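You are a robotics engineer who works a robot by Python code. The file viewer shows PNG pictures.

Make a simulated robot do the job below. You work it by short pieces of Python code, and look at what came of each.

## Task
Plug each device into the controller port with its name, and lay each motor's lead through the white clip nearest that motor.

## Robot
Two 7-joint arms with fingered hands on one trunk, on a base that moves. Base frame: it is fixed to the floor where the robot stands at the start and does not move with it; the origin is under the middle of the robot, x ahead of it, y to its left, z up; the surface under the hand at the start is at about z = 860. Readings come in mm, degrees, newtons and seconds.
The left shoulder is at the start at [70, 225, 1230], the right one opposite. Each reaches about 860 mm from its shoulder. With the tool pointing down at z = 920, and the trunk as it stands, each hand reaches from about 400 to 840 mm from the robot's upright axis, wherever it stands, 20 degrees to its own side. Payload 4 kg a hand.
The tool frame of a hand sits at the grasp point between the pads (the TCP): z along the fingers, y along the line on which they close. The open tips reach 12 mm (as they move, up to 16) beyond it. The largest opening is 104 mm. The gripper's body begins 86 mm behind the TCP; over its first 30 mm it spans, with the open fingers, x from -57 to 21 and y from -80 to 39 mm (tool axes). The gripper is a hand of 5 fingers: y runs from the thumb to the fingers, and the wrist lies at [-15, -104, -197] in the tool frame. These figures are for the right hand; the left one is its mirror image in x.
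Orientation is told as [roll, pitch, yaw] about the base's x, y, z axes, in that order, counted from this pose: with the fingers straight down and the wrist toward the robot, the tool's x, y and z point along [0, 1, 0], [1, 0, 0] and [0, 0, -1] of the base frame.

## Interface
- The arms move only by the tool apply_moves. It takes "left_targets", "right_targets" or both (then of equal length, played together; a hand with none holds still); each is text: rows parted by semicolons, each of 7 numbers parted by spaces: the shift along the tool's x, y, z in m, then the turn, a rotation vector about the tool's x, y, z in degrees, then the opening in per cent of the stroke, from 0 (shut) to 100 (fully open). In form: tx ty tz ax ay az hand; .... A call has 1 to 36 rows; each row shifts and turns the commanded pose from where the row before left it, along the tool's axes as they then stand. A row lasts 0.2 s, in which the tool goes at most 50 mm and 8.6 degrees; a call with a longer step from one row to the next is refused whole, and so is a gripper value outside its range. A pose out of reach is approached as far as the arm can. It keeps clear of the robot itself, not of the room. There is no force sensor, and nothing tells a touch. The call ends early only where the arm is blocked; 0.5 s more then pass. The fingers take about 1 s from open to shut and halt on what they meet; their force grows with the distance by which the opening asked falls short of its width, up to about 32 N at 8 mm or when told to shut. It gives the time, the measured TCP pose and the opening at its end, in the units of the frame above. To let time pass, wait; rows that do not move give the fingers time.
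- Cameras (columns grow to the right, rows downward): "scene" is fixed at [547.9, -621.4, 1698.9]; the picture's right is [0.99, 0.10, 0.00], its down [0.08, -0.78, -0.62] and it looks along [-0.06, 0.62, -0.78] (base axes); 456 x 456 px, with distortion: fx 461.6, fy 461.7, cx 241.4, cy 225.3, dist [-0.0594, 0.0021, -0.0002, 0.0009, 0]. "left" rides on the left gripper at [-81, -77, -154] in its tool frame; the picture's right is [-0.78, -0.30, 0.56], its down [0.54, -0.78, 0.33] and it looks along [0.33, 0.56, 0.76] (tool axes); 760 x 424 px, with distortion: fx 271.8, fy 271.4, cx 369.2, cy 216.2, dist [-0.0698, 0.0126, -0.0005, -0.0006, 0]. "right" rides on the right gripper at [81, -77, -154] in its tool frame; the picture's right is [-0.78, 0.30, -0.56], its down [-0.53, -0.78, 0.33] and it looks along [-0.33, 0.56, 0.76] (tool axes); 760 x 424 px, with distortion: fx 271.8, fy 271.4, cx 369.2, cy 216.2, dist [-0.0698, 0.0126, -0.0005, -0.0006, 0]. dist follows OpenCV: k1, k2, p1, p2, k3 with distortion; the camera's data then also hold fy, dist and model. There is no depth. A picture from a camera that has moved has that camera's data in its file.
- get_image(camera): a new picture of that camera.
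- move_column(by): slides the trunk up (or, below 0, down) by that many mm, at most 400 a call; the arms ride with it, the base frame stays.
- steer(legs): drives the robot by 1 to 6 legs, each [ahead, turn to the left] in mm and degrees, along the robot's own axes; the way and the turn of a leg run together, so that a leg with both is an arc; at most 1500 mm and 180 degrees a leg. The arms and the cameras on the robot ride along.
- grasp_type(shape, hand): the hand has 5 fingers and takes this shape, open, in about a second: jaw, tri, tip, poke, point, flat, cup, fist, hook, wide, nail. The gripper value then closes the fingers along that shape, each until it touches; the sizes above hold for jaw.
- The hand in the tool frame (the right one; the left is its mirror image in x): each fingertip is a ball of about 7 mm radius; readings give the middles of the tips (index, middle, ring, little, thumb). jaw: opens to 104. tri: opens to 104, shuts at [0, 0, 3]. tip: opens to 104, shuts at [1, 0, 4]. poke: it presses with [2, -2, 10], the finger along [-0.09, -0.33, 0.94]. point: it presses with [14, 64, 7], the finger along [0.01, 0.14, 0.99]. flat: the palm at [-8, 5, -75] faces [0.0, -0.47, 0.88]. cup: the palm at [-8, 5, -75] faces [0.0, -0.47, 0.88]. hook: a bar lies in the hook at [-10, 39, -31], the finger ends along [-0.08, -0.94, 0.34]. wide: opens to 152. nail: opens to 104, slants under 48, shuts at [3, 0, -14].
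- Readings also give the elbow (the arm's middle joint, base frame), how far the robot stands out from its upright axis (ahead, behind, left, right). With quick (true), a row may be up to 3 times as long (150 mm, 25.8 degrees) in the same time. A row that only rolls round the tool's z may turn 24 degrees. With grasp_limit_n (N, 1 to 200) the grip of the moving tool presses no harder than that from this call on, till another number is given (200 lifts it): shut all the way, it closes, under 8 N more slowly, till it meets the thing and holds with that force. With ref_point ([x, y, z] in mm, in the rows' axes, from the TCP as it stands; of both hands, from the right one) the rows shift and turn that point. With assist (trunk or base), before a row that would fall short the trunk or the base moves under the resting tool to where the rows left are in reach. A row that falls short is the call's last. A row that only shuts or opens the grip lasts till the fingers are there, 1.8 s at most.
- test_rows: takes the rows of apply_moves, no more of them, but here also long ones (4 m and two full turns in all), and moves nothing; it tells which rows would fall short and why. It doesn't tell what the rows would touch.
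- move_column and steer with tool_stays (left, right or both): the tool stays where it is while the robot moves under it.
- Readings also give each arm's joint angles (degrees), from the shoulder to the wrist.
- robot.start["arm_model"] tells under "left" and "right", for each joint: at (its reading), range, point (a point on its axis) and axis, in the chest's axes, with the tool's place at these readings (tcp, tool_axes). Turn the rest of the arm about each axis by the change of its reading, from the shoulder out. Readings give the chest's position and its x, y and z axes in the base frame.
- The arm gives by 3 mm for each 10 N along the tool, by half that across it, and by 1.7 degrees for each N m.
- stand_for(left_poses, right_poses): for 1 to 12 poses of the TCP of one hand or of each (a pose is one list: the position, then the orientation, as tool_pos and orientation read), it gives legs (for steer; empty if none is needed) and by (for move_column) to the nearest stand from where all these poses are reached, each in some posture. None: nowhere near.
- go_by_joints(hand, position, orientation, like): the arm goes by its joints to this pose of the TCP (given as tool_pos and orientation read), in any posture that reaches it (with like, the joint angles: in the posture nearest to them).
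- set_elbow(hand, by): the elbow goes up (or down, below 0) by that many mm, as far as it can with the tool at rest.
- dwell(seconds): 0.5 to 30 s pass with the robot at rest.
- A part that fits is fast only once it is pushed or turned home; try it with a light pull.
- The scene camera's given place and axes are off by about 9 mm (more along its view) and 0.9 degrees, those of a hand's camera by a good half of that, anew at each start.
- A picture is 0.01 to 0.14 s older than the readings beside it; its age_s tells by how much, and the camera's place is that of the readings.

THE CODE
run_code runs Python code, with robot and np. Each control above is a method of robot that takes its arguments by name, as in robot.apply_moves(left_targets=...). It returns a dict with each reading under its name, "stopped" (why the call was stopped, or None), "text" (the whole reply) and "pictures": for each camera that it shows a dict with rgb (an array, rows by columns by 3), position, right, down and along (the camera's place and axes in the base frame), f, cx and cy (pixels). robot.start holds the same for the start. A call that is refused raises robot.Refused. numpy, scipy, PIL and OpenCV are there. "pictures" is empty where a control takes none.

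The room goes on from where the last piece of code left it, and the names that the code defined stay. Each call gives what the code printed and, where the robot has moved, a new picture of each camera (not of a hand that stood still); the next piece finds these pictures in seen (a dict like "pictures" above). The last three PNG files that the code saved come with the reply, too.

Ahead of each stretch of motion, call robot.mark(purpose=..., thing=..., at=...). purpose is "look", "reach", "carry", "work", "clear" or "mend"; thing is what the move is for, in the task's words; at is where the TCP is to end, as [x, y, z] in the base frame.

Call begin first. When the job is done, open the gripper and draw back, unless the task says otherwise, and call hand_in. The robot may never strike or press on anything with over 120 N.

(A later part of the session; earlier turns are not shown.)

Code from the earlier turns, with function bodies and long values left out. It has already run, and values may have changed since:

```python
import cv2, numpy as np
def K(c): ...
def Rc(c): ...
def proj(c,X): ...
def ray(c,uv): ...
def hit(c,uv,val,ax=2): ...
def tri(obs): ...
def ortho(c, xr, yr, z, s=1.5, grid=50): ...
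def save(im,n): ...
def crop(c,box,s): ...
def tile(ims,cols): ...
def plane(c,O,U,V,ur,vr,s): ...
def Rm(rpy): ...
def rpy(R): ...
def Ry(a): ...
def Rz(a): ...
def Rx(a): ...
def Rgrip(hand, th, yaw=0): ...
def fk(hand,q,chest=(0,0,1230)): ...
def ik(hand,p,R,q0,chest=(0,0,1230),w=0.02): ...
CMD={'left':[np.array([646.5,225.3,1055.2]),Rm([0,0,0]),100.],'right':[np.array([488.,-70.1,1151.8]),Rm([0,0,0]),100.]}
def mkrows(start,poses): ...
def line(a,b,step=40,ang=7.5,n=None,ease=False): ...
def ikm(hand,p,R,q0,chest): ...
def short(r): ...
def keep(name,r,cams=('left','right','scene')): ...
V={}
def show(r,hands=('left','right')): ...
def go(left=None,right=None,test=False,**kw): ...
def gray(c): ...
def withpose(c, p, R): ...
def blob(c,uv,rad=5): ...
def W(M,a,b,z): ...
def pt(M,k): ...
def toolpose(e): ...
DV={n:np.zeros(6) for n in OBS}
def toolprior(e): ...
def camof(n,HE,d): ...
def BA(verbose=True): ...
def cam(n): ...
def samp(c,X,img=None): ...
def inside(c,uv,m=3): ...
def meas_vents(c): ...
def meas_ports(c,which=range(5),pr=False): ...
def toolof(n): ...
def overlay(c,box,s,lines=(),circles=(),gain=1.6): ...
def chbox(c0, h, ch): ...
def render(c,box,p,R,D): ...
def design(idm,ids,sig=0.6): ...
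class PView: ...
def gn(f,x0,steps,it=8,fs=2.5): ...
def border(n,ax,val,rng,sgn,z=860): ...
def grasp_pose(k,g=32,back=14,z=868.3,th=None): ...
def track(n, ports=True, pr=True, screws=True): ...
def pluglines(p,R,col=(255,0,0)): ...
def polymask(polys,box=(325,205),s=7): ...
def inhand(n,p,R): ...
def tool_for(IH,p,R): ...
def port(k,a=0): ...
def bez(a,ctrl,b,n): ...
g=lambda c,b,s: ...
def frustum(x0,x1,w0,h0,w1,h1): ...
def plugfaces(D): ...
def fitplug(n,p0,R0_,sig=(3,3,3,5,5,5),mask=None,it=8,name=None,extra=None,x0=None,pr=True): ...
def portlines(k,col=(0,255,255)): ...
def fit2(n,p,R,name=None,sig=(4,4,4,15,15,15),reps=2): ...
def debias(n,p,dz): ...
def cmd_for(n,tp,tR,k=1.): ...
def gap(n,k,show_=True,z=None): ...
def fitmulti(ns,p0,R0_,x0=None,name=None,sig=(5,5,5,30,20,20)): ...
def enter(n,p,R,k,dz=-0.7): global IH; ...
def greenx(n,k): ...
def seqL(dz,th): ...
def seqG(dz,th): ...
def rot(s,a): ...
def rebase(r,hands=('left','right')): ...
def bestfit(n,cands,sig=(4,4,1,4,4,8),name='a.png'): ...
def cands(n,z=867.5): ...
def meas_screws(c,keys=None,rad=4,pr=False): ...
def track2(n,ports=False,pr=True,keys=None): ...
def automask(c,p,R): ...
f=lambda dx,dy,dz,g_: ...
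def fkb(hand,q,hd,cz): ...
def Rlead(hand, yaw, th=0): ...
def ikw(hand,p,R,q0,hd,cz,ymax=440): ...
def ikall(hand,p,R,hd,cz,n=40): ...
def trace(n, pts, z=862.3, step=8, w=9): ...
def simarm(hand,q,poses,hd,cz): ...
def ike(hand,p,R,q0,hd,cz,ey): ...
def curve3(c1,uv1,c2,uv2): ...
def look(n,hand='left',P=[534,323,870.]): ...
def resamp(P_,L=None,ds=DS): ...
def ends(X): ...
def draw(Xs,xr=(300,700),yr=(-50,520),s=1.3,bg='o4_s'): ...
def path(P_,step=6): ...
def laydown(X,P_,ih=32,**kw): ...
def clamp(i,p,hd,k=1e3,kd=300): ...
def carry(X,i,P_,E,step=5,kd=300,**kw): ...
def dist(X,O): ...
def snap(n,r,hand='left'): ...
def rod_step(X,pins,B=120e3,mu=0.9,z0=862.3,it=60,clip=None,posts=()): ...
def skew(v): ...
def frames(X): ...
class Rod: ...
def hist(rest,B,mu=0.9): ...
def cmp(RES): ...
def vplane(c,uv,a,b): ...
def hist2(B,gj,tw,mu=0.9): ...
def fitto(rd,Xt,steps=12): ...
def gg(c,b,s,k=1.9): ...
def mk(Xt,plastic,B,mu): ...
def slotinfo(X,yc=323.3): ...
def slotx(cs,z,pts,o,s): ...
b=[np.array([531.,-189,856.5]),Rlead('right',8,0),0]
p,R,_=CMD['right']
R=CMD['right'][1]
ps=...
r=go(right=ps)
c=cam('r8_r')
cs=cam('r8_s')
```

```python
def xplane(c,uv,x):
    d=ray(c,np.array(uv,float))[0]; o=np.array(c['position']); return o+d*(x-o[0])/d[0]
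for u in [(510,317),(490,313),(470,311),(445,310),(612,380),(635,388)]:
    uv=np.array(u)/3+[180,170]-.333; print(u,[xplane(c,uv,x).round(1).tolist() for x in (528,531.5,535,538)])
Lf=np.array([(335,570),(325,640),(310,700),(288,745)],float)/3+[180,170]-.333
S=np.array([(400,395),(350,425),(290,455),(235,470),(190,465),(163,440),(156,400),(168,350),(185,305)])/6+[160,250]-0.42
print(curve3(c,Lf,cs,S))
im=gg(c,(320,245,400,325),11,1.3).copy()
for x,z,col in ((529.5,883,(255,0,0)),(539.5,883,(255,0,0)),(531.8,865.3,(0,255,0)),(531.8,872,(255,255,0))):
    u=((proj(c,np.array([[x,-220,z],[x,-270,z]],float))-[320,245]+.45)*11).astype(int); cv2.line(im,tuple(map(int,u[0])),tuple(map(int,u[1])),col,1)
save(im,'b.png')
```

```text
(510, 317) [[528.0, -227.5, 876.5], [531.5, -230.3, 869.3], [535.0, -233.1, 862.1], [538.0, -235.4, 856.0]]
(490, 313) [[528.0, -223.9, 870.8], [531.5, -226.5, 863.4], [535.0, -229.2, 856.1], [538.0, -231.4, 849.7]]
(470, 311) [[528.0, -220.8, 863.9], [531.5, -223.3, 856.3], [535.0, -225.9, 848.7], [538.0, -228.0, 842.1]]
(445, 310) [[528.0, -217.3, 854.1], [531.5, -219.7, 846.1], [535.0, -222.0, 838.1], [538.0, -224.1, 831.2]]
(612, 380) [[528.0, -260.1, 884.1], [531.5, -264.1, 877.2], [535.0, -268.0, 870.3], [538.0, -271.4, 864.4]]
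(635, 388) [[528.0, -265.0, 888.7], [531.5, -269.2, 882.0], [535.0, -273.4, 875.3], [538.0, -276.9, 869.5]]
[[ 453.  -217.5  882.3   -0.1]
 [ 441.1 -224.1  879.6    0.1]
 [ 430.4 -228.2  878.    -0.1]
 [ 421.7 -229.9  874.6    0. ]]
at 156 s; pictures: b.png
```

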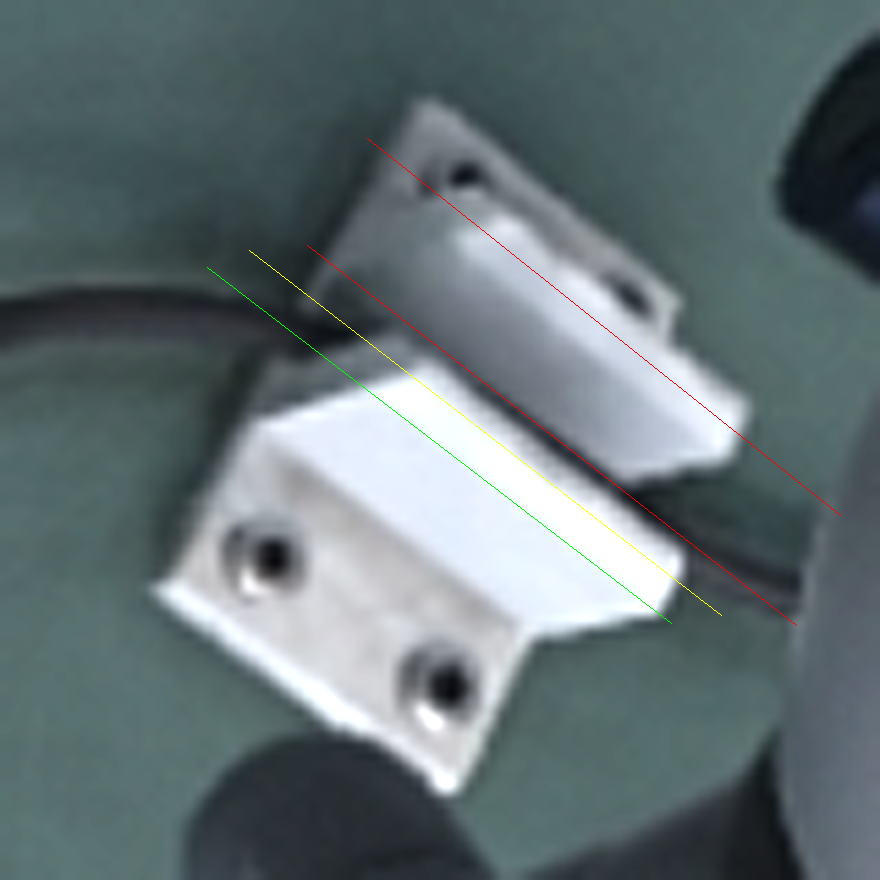

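```python
RL=Rlead('left',0,-15)
a=[np.array([428.,234,873]),RL,0]
psl=bez(CMD['left'],[[450,250,975],[432,238,925]],a,8)
for k,x in enumerate(psl): x[2]=max(0,72-14*(k+1))
b=[np.array([340.,150,873]),RL,0]
drag=line(a,b,n=8)
o=simarm('left',r['left_joint angles'],psl+drag,-8.8,1371)
for x in o[3::4]: print(x[0].round(0),round(x[1],2),x[2].round(0),x[3].round(0))
e=[np.array([440.,-340,1010]),Rlead('right',10,0),100]
psr=bez(CMD['right'],[[515,-235,990]],e,8)
print(short(go(left=psl+drag,right=psr,test=True)))
```

```text
[-13.  11.   4. 125.  -6. -78.  14.] 0.0 [  63.  284. 1051.] [ 352.  227. 1149.]
[-19.  10.  -3. 116. -16. -64.  16.] 0.0 [  24.  281. 1057.] [ 324.  197. 1067.]
[-25.   5.  -9. 120. -25. -63.  19.] 0.0 [ -15.  254. 1065.] [ 280.  155. 1067.]
[-32.  -1. -15. 122. -36. -62.  23.] 0.0 [ -53.  227. 1080.] [ 236.  113. 1067.]
every row is in reach
at 156 s; pictures: scene
```

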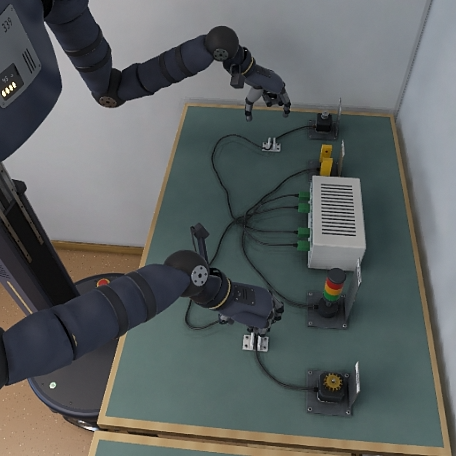

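```python
RL=Rlead('left',-18,-12)
a=[np.array([428.,234,873.5]),RL,0]
psl=bez(CMD['left'],[[450,250,975],[432,238,925]],a,8)
for k,x in enumerate(psl): x[2]=max(0,72-14*(k+1))
b=[np.array([342.,152,873.5]),RL,0]
o=simarm('left',r['left_joint angles'],psl+line(a,b,n=8),-8.8,1371); print(o[7][2:],o[-1][2:])
robot.mark(purpose='reach',thing="left motor's lead",at=[428,234,873.5])
r=go(left=psl,right=psr); show(r)
snap('t1',r,'left'); keep('t1',r,['right']); DV['t1_r']=np.zeros(6); track2('t1_r')
save(gg(cam('t1_s'),(170,95,320,245),6,1.4),'a.png'); save(np.clip(V['t1_l']['c']['rgb']*1.6,0,255).astype(np.uint8),'b.png')
```

```text
(array([  22.8,  329.9, 1072.9]), array([ 320.5,  241.2, 1069.5])) (array([ -56.6,  266.1, 1086.8]), array([ 234.5,  159.2, 1069.5]))
t 158.5 stopped None chest [0.3, -0.3, 1367.9]
left [431.2 233.  874.2] [12.2, -0.4, -18.0] err [ 3.2 -1.   0.7] [ 0.1 -0.4  0. ] open 3.7 q [-21.6, 18.4, -0.7, 116.5, 5.4, -55.9, -1.3] elbow [21.8, 327.3, 1070.2]
   tips [[-1.7, 7.8, 5.1], [9.3, -3.9, -46.7], [24.6, -7.1, -54.5], [35.9, -8.9, -62.4], [-0.1, -13.9, 2.9]]
right [ 439.6 -341.2 1009.7] [-0.1, -0.1, 9.7] err [-0.4 -1.2 -0.3] [-0.1 -0.1 -0.3] open 103.9 q [66.4, 70.1, -93.3, 116.5, 42.4, -42.1, 47.6] elbow [107.8, -551.8, 1314.6]
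   tips [[0.0, 57.6, 2.1], [-7.6, -3.0, -46.3], [-24.2, -7.1, -56.1], [-36.3, -7.3, -61.7], [-0.3, -58.9, 2.1]]
no features
t1_l 0 med None dv [0. 0. 0. 0. 0. 0.] tool [430.3 233.5 874. ] minus cmd [ 2.3 -0.5  0.5]
t1_r 2 med 0.07 dv [ 0.2 -1.8 -0.  -0.  -0.  -0. ] tool [ 440.1 -342.6 1010.1] minus cmd [ 0.1 -2.6  0.1]
at 158 s; pictures: scene, right, left, a.png, b.png
```

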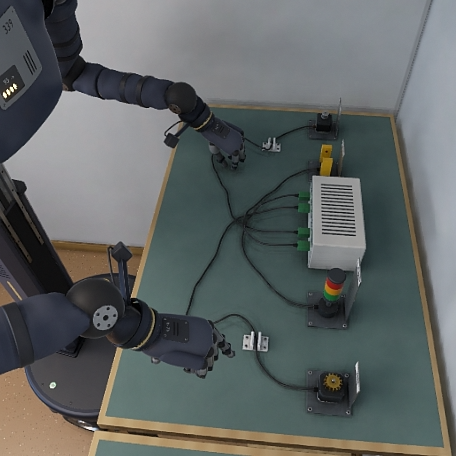

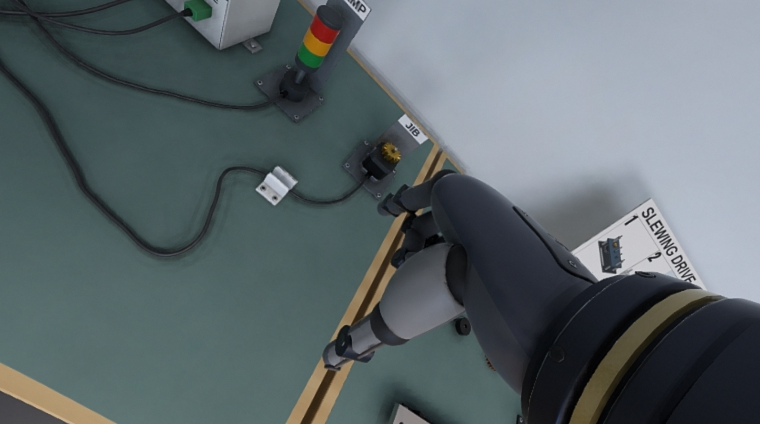

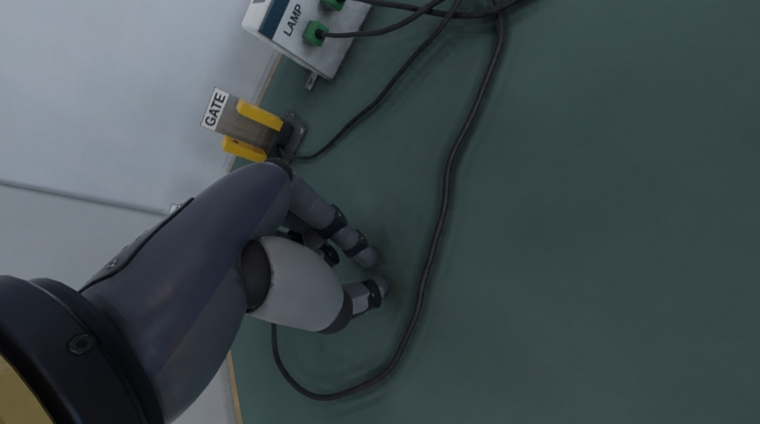

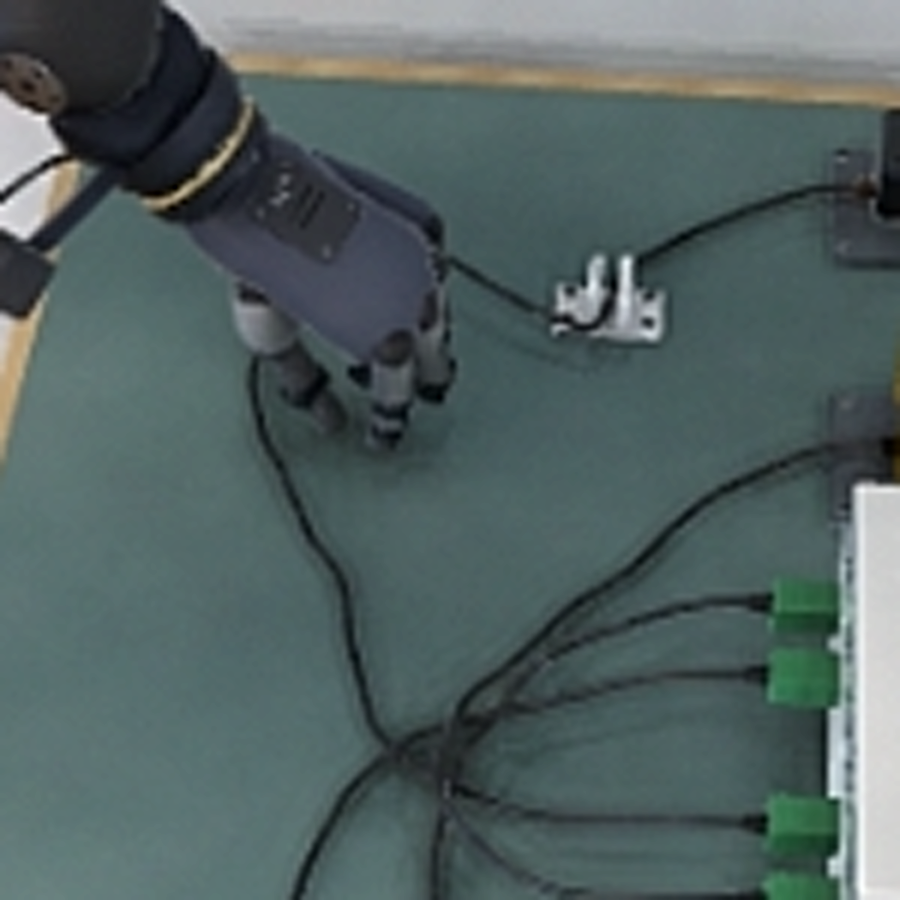

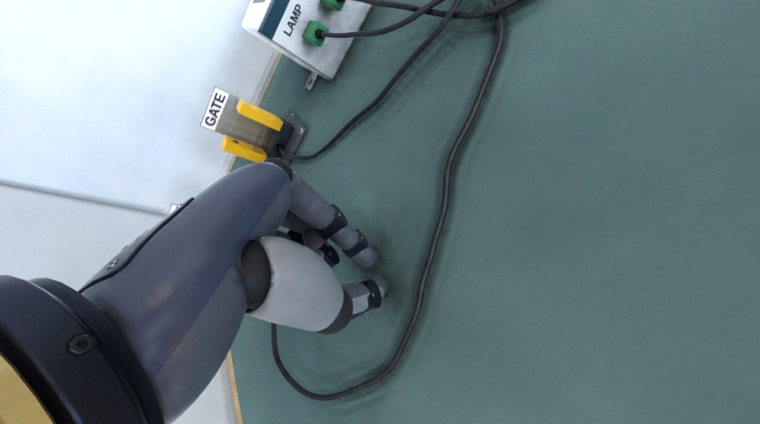

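```python
robot.mark(purpose='work',thing="left motor's lead",at=[342,152,872.5])
a=[np.array([420.,227,872.5]),RL,0]; b=[np.array([343.,153,872.5]),RL,0]
r=go(left=[a]+line(a,b,n=8,ease=True)); show(r,['left'])
snap('t2',r,'left')
save(gg(cam('t2_s'),(150,95,320,245),6,1.4),'a.png'); save(np.clip(V['t2_l']['c']['rgb']*1.6,0,255).astype(np.uint8),'b.png')
```

```text
t 160.8 stopped None chest [0.4, -0.5, 1371.2]
left [343.  154.6 873.2] [12.1, 0.1, -17.9] err [0.  1.6 0.7] [0.1 0.1 0.1] open 0.1 q [-32.5, 12.0, -13.4, 124.9, -15.4, -55.7, 10.1] elbow [-41.3, 297.5, 1085.1]
   tips [[-2.2, 2.6, 3.9], [9.1, -1.9, -57.2], [25.9, -4.3, -63.7], [36.1, -5.3, -68.9], [0.2, -7.7, 3.0]]
no features
t2_l 0 med None dv [0. 0. 0. 0. 0. 0.] tool [343.  153.8 873. ] minus cmd [0.  0.8 0.5]
at 161 s; pictures: scene, left, a.png, b.png
```

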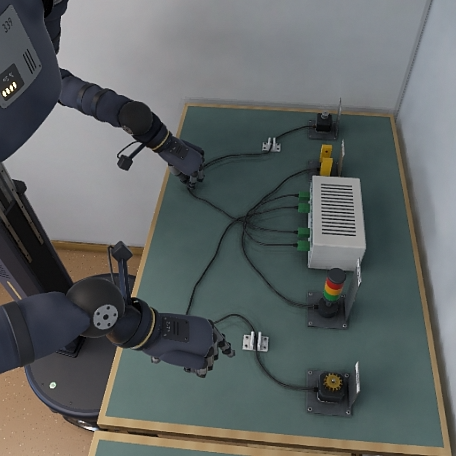

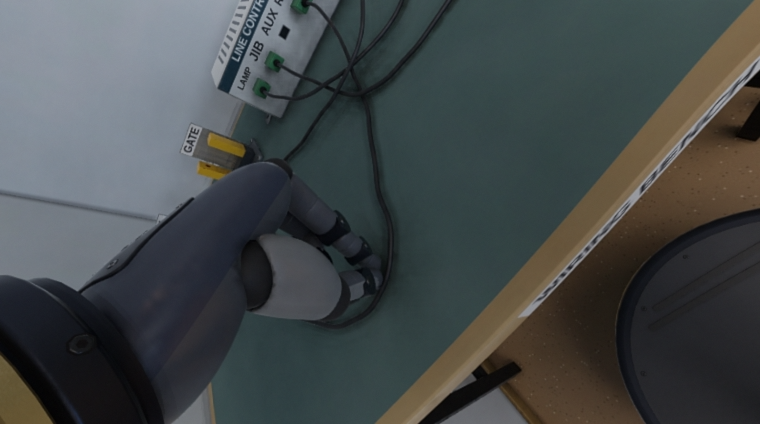

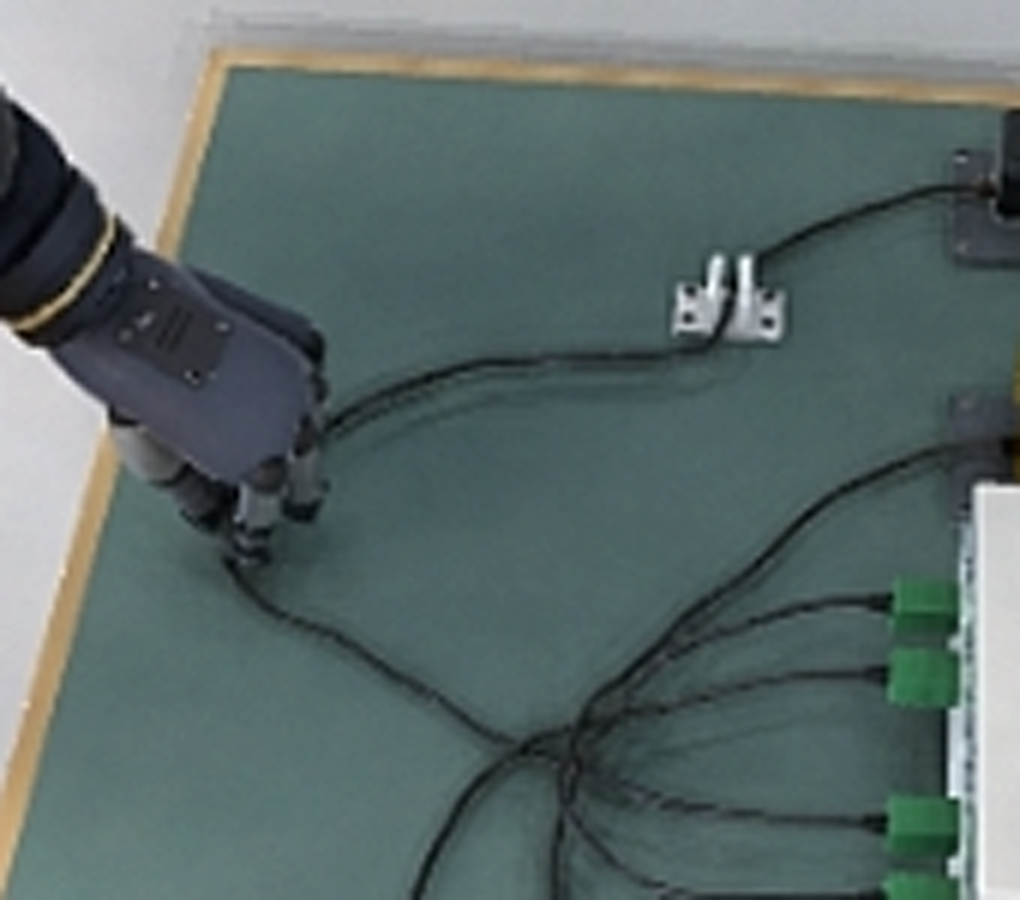

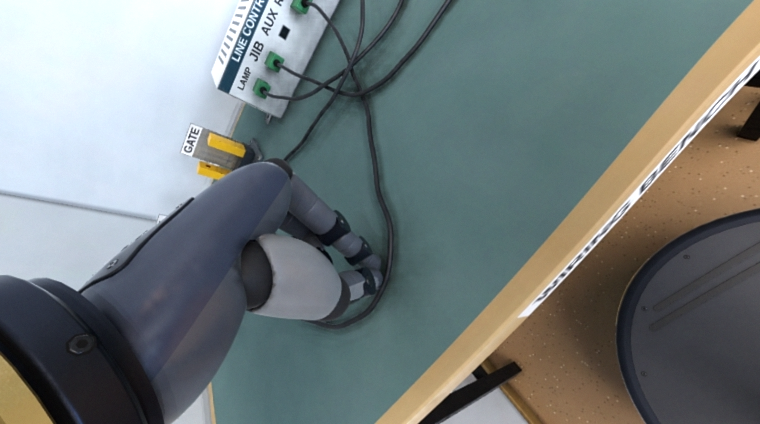

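```python
robot.mark(purpose='clear',thing="left motor's lead",at=[470,290,1000])
a=[np.array([351.,160,878]),RL,0]; m=[np.array([359.,168,900]),RL,0]
e=[np.array([480.,295,1000]),Rlead('left',12,0),100]
ps=[a,m]+bez(m,[[375,185,975]],e,8)
r=go(left=ps); show(r)
snap('t3',r,'left'); c=cam('t3_l'); cs=cam('t3_s')
save(gg(cs,(160,95,330,245),6,1.4),'a.png')
uv=proj(c,np.array([[534,318,872.]]))[0].astype(int); o1=np.array([uv[0]-60,uv[1]-50]); print(o1)
save(gg(c,(o1[0],o1[1],o1[0]+120,o1[1]+110),8,1.5),'b.png')
save(gg(cs,(250,128,295,162),22,1.1),'c.png')
```

```text
t 163.7 stopped None chest [1.3, 0.9, 1369.1]
left [ 479.2  296.4 1001.1] [-0.1, 0.1, 12.0] err [-0.8  1.4  1.1] [-0.1  0.1  0. ] open 93.3 q [-7.4, 17.2, 14.8, 125.3, 10.3, -85.1, 16.3] elbow [98.2, 314.9, 1056.6]
   tips [[0.2, 55.0, 3.2], [9.0, -3.2, -47.2], [24.9, -6.7, -56.1], [35.9, -8.2, -62.4], [-0.2, -54.7, 2.8]]
right [ 440.4 -341.8 1010.7] [-0.1, 0.0, 9.7] err [ 0.4 -1.8  0.7] [-0.1 -0.  -0.3] open 103.9 q [66.1, 69.9, -93.3, 116.3, 42.1, -41.9, 47.8] elbow [108.0, -552.2, 1315.5]
   tips [[0.0, 57.6, 2.1], [-7.6, -3.0, -46.3], [-24.2, -7.1, -56.1], [-36.3, -7.3, -61.7], [-0.3, -58.9, 2.1]]
t3_l 5 med 0.13 dv [ 0.6 -0.1 -1.1 -0.1  0.   0.1] tool [479.9 295.7 999.2] minus cmd [-0.1  0.7 -0.8]
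[345 197]
at 164 s; pictures: scene, left, a.png, b.png, c.png
```

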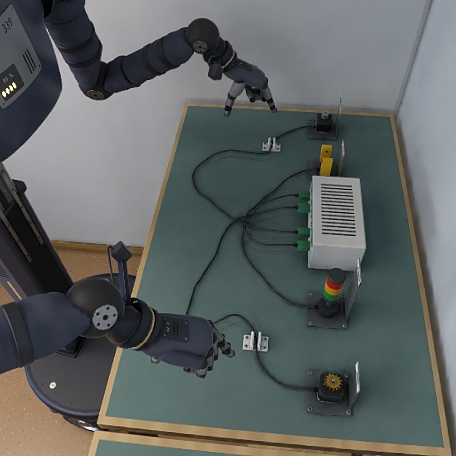

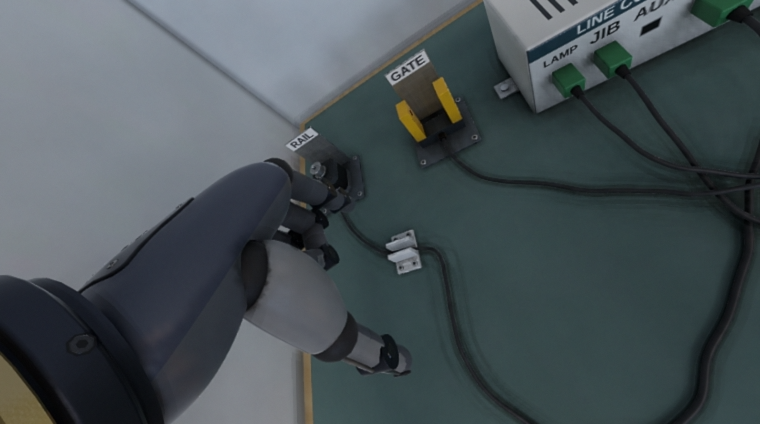

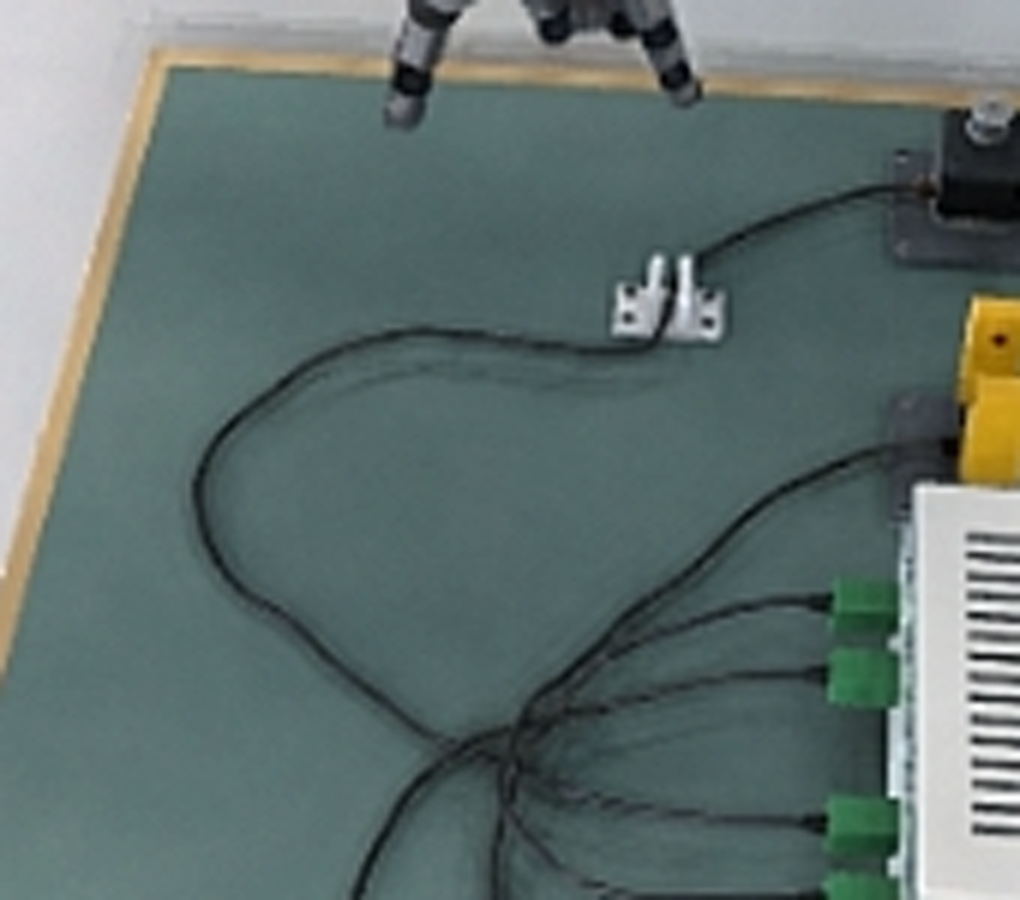

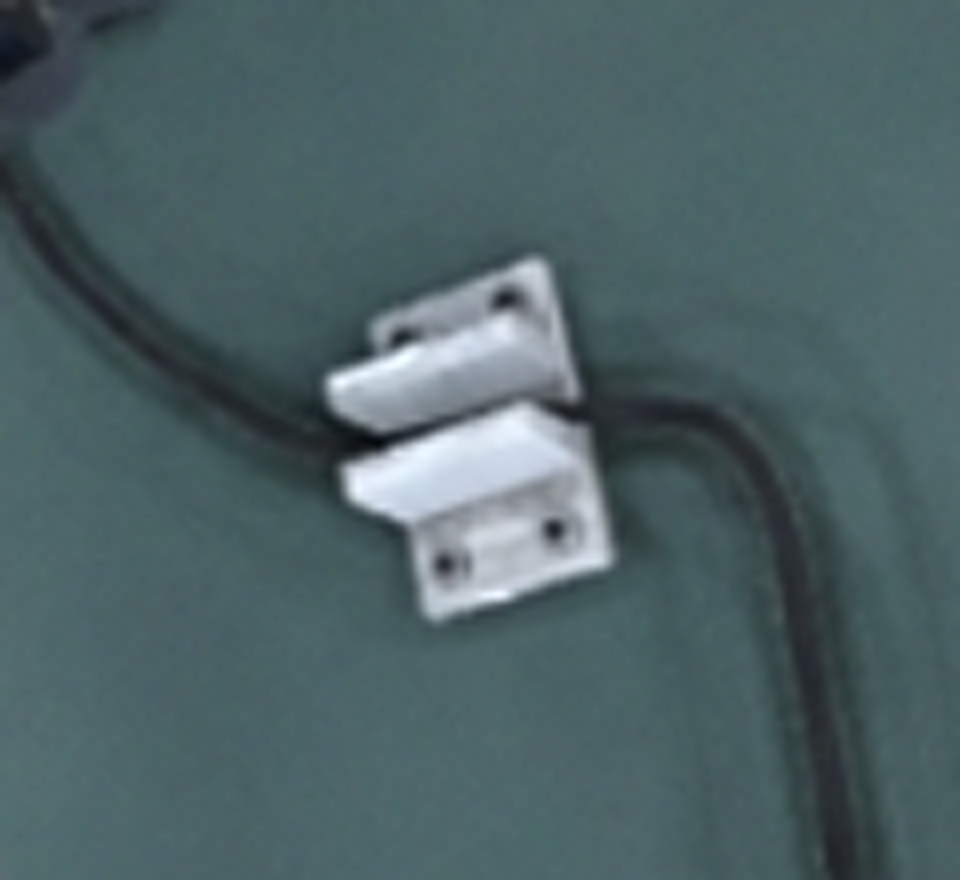

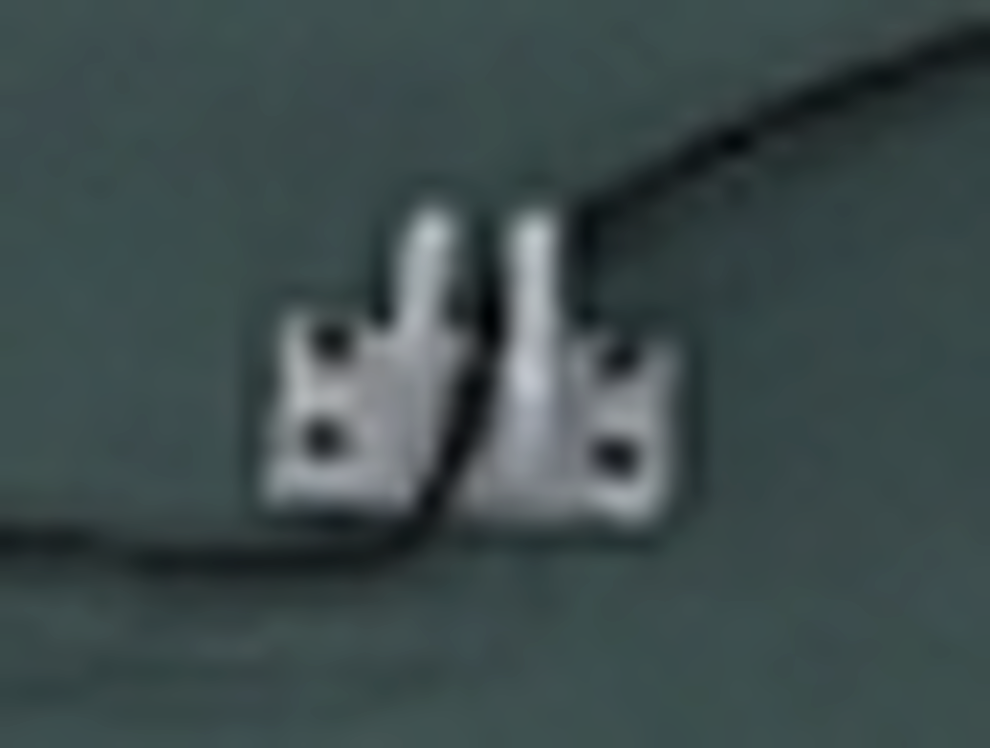

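```python
Lf=np.array([(120,320),(230,405),(310,440),(375,442),(560,408),(610,408),(690,412),(750,460),(790,550),(820,700),(840,870)],float)/8+o1-.44
S=np.array([(900,65),(750,135),(600,222),(510,300),(485,360),(462,440),(430,505),(400,545),(340,560),(200,562),(0,542)])/22+[250,128]-0.48
print(curve3(c,Lf,cs,S))
r2=robot.get_image(camera='right'); rr=dict(r); rr['pictures']=r2['pictures']; keep('t3',rr,['right']); DV['t3_r']=np.zeros(6); track2('t3_r'); cr=cam('t3_r')
save(tile([gg(cr,(215,140,335,230),6,1.2),gg(cs,(215,300,305,368),8,1.2)[:540,:720]],2),'a.png')
save(tile([gg(c,(520,0,760,120),3,1.5),gg(cr,(60,0,300,120),3,1.3)],1),'b.png')
save(tile([gg(cam('q3_s'),(280,180,340,260),9,1.3),gg(cs,(280,180,340,260),9,1.3)],2),'c.png')
```

```text
[[574.1 384.  863.7   0.1]
 [553.1 366.1 862.1   0. ]
 [542.6 352.6 862.3   0.1]
 [537.3 339.8 865.6  -0.1]
 [532.  308.9 867.5  -0.1]
 [529.9 301.8 866.8  -0. ]
 [524.3 289.5 870.2  -0. ]
 [513.6 281.6 874.8  -0.1]
 [500.2 279.1 876.2  -0. ]
 [480.9 280.1 876.2  -0. ]
 [470.4 289.3 864.2  16.6]]
t3_r 2 med 0.07 dv [ 0.2 -1.2 -0.  -0.  -0.  -0. ] tool [ 440.3 -342.1 1010.4] minus cmd [ 0.3 -2.1  0.4]
at 166 s; pictures: a.png, b.png, c.png
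```

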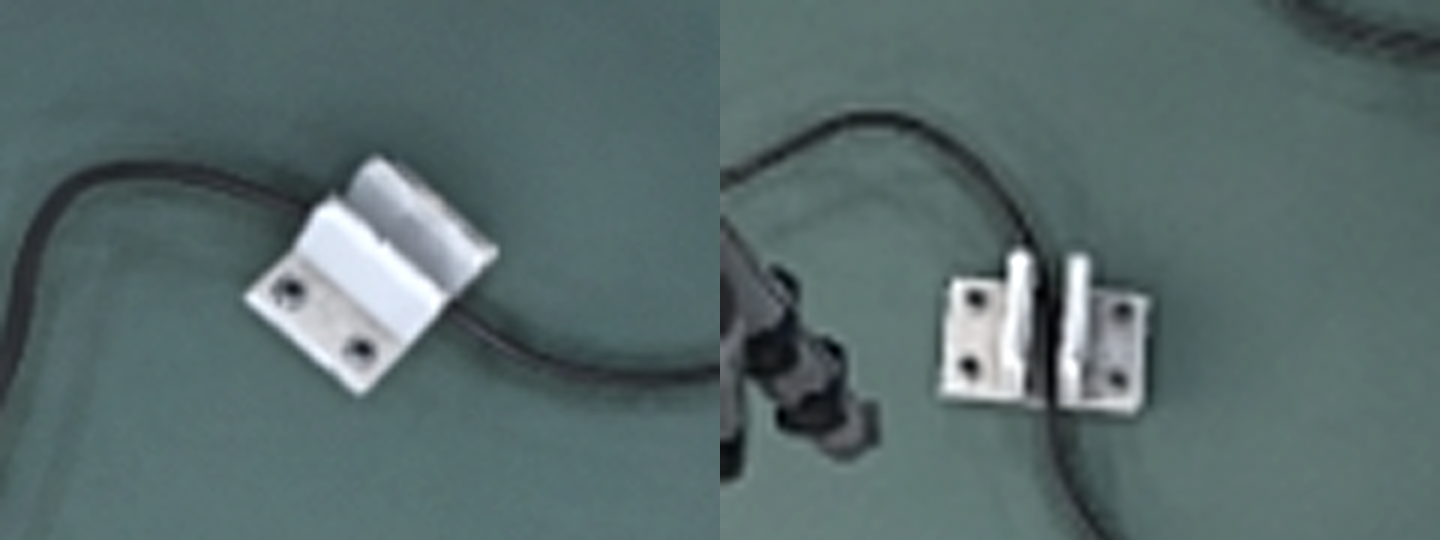

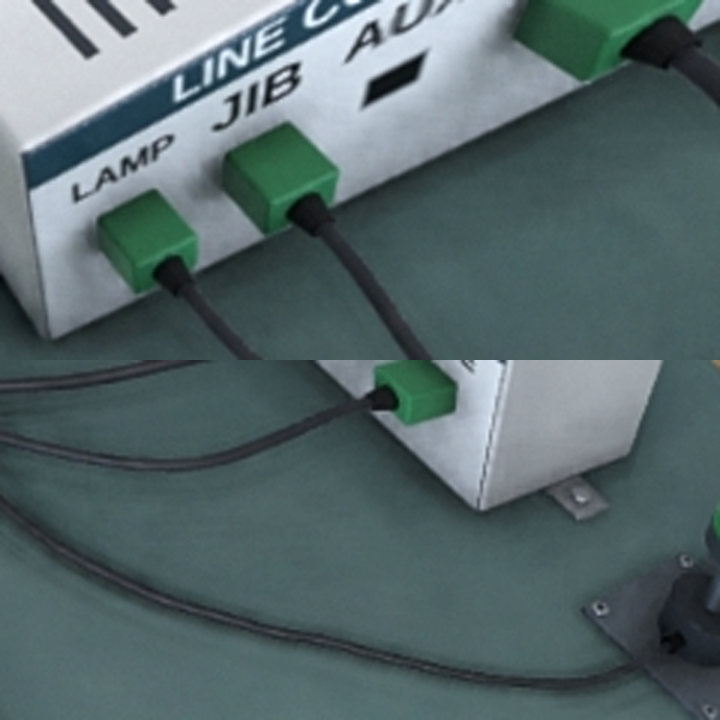

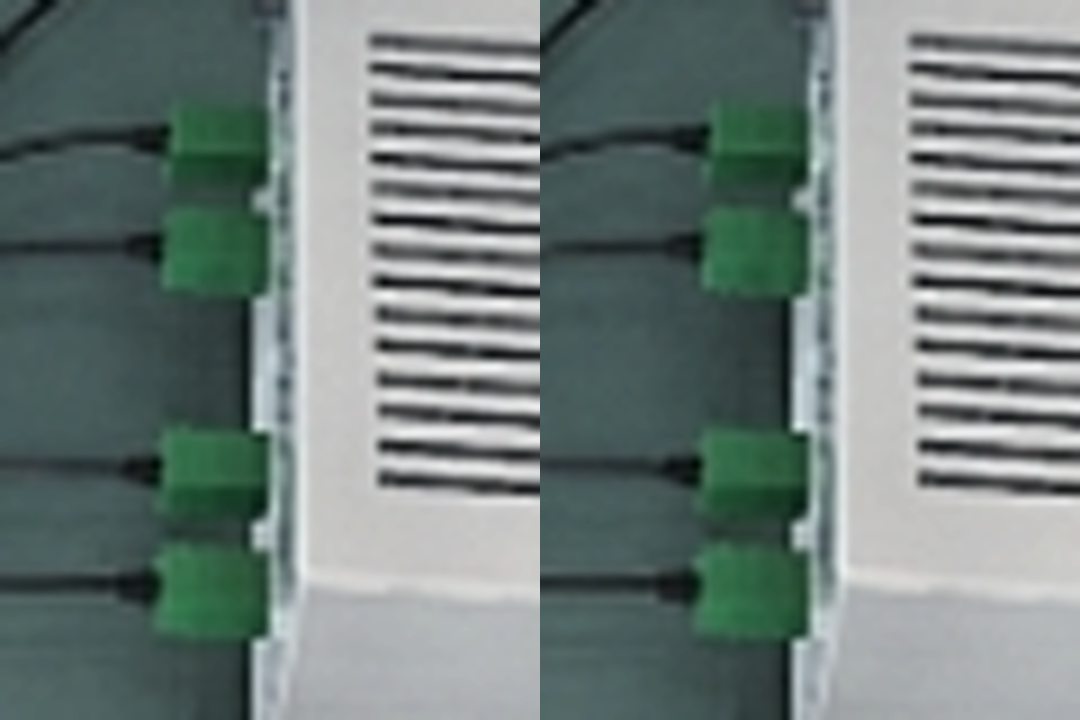

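```python
rr=dict(r); rr['pictures']={}
keep('z1',rr,['left','right','scene']); DV['z1_s']=DV['m2_s']; DV['z1_l']=DV['t3_l']; DV['z1_r']=DV['t3_r']
for n in ('n5_s','q3_s','z1_s'):
    try: print(n,[round(greenx(n,k),1) for k in ('LAMP','JIB','RAIL','GATE')])
    except Exception as e:
        print(n,[round(greenx(n,k),1) for k in (0,1,3,4)])
cs=cam('z1_s'); save(gg(cs,(130,90,420,430),3,1.25),'a.png')
save(tile([gg(cam('z1_l'),(345,197,465,307),5,1.5),gg(cam('z1_r'),(215,130,335,240),5,1.2)],2),'b.png')
```

```text
n5_s [np.float64(2.3), np.float64(2.7), np.float64(2.0), np.float64(2.6)]
q3_s [np.float64(2.3), np.float64(2.7), np.float64(2.1), np.float64(2.8)]
z1_s [np.float64(2.2), np.float64(2.8), np.float64(2.1), np.float64(2.1)]
at 168 s; pictures: a.png, b.png
```

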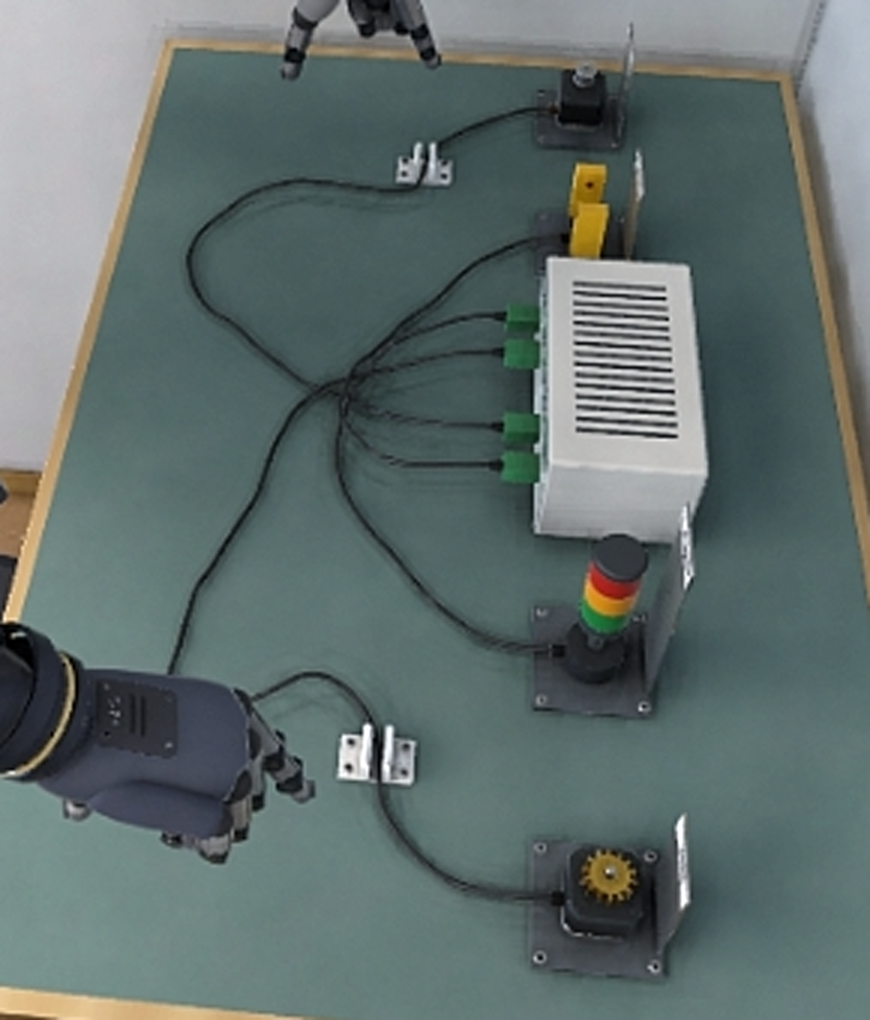

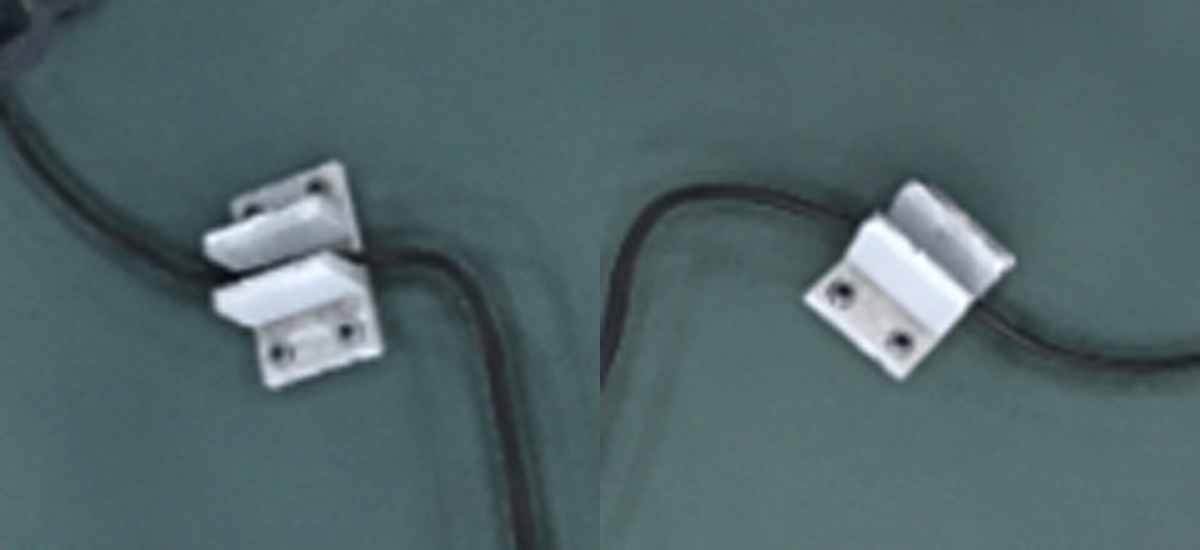

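```python
for n,ks in (('z1_l',('LAMP','JIB')),('q3_l',('LAMP','JIB')),('t1_l',('LAMP',)),('r8_r',('GATE',)),('r4_r',('RAIL','GATE'))):
    print(n,[(k,round(float(greenx(n,k)),1)) for k in ks])
save(tile([gg(cam('t2_l'),(220,0,380,120),5,1.5),gg(cam('r4_r'),(150,0,310,120),5,1.3)],2),'a.png')
```

```text
z1_l [('LAMP', 2.6), ('JIB', 3.4)]
q3_l [('LAMP', 1.8), ('JIB', 2.8)]
t1_l [('LAMP', 11.1)]
r8_r [('GATE', 7.4)]
r4_r [('RAIL', 7.1), ('GATE', 8.2)]
at 168 s; pictures: a.png
```

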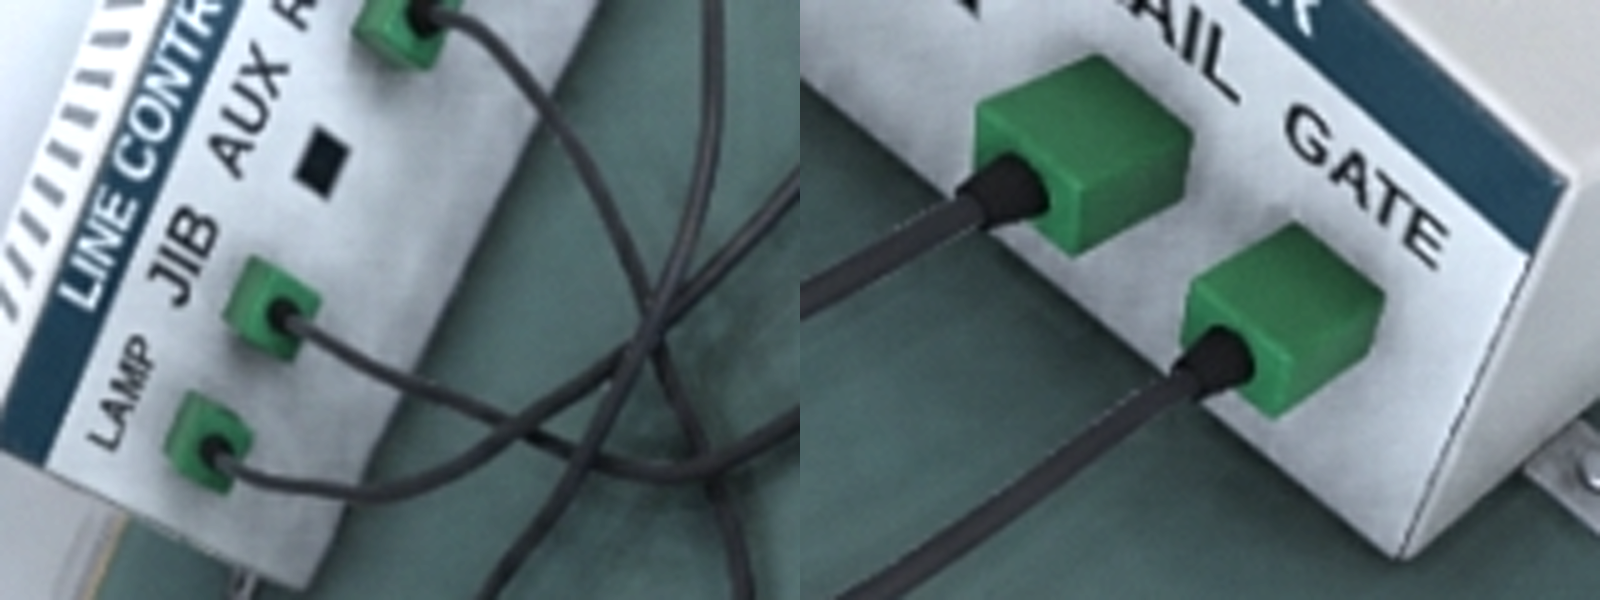

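Request:
hand_in()

```text
Handed in.
```

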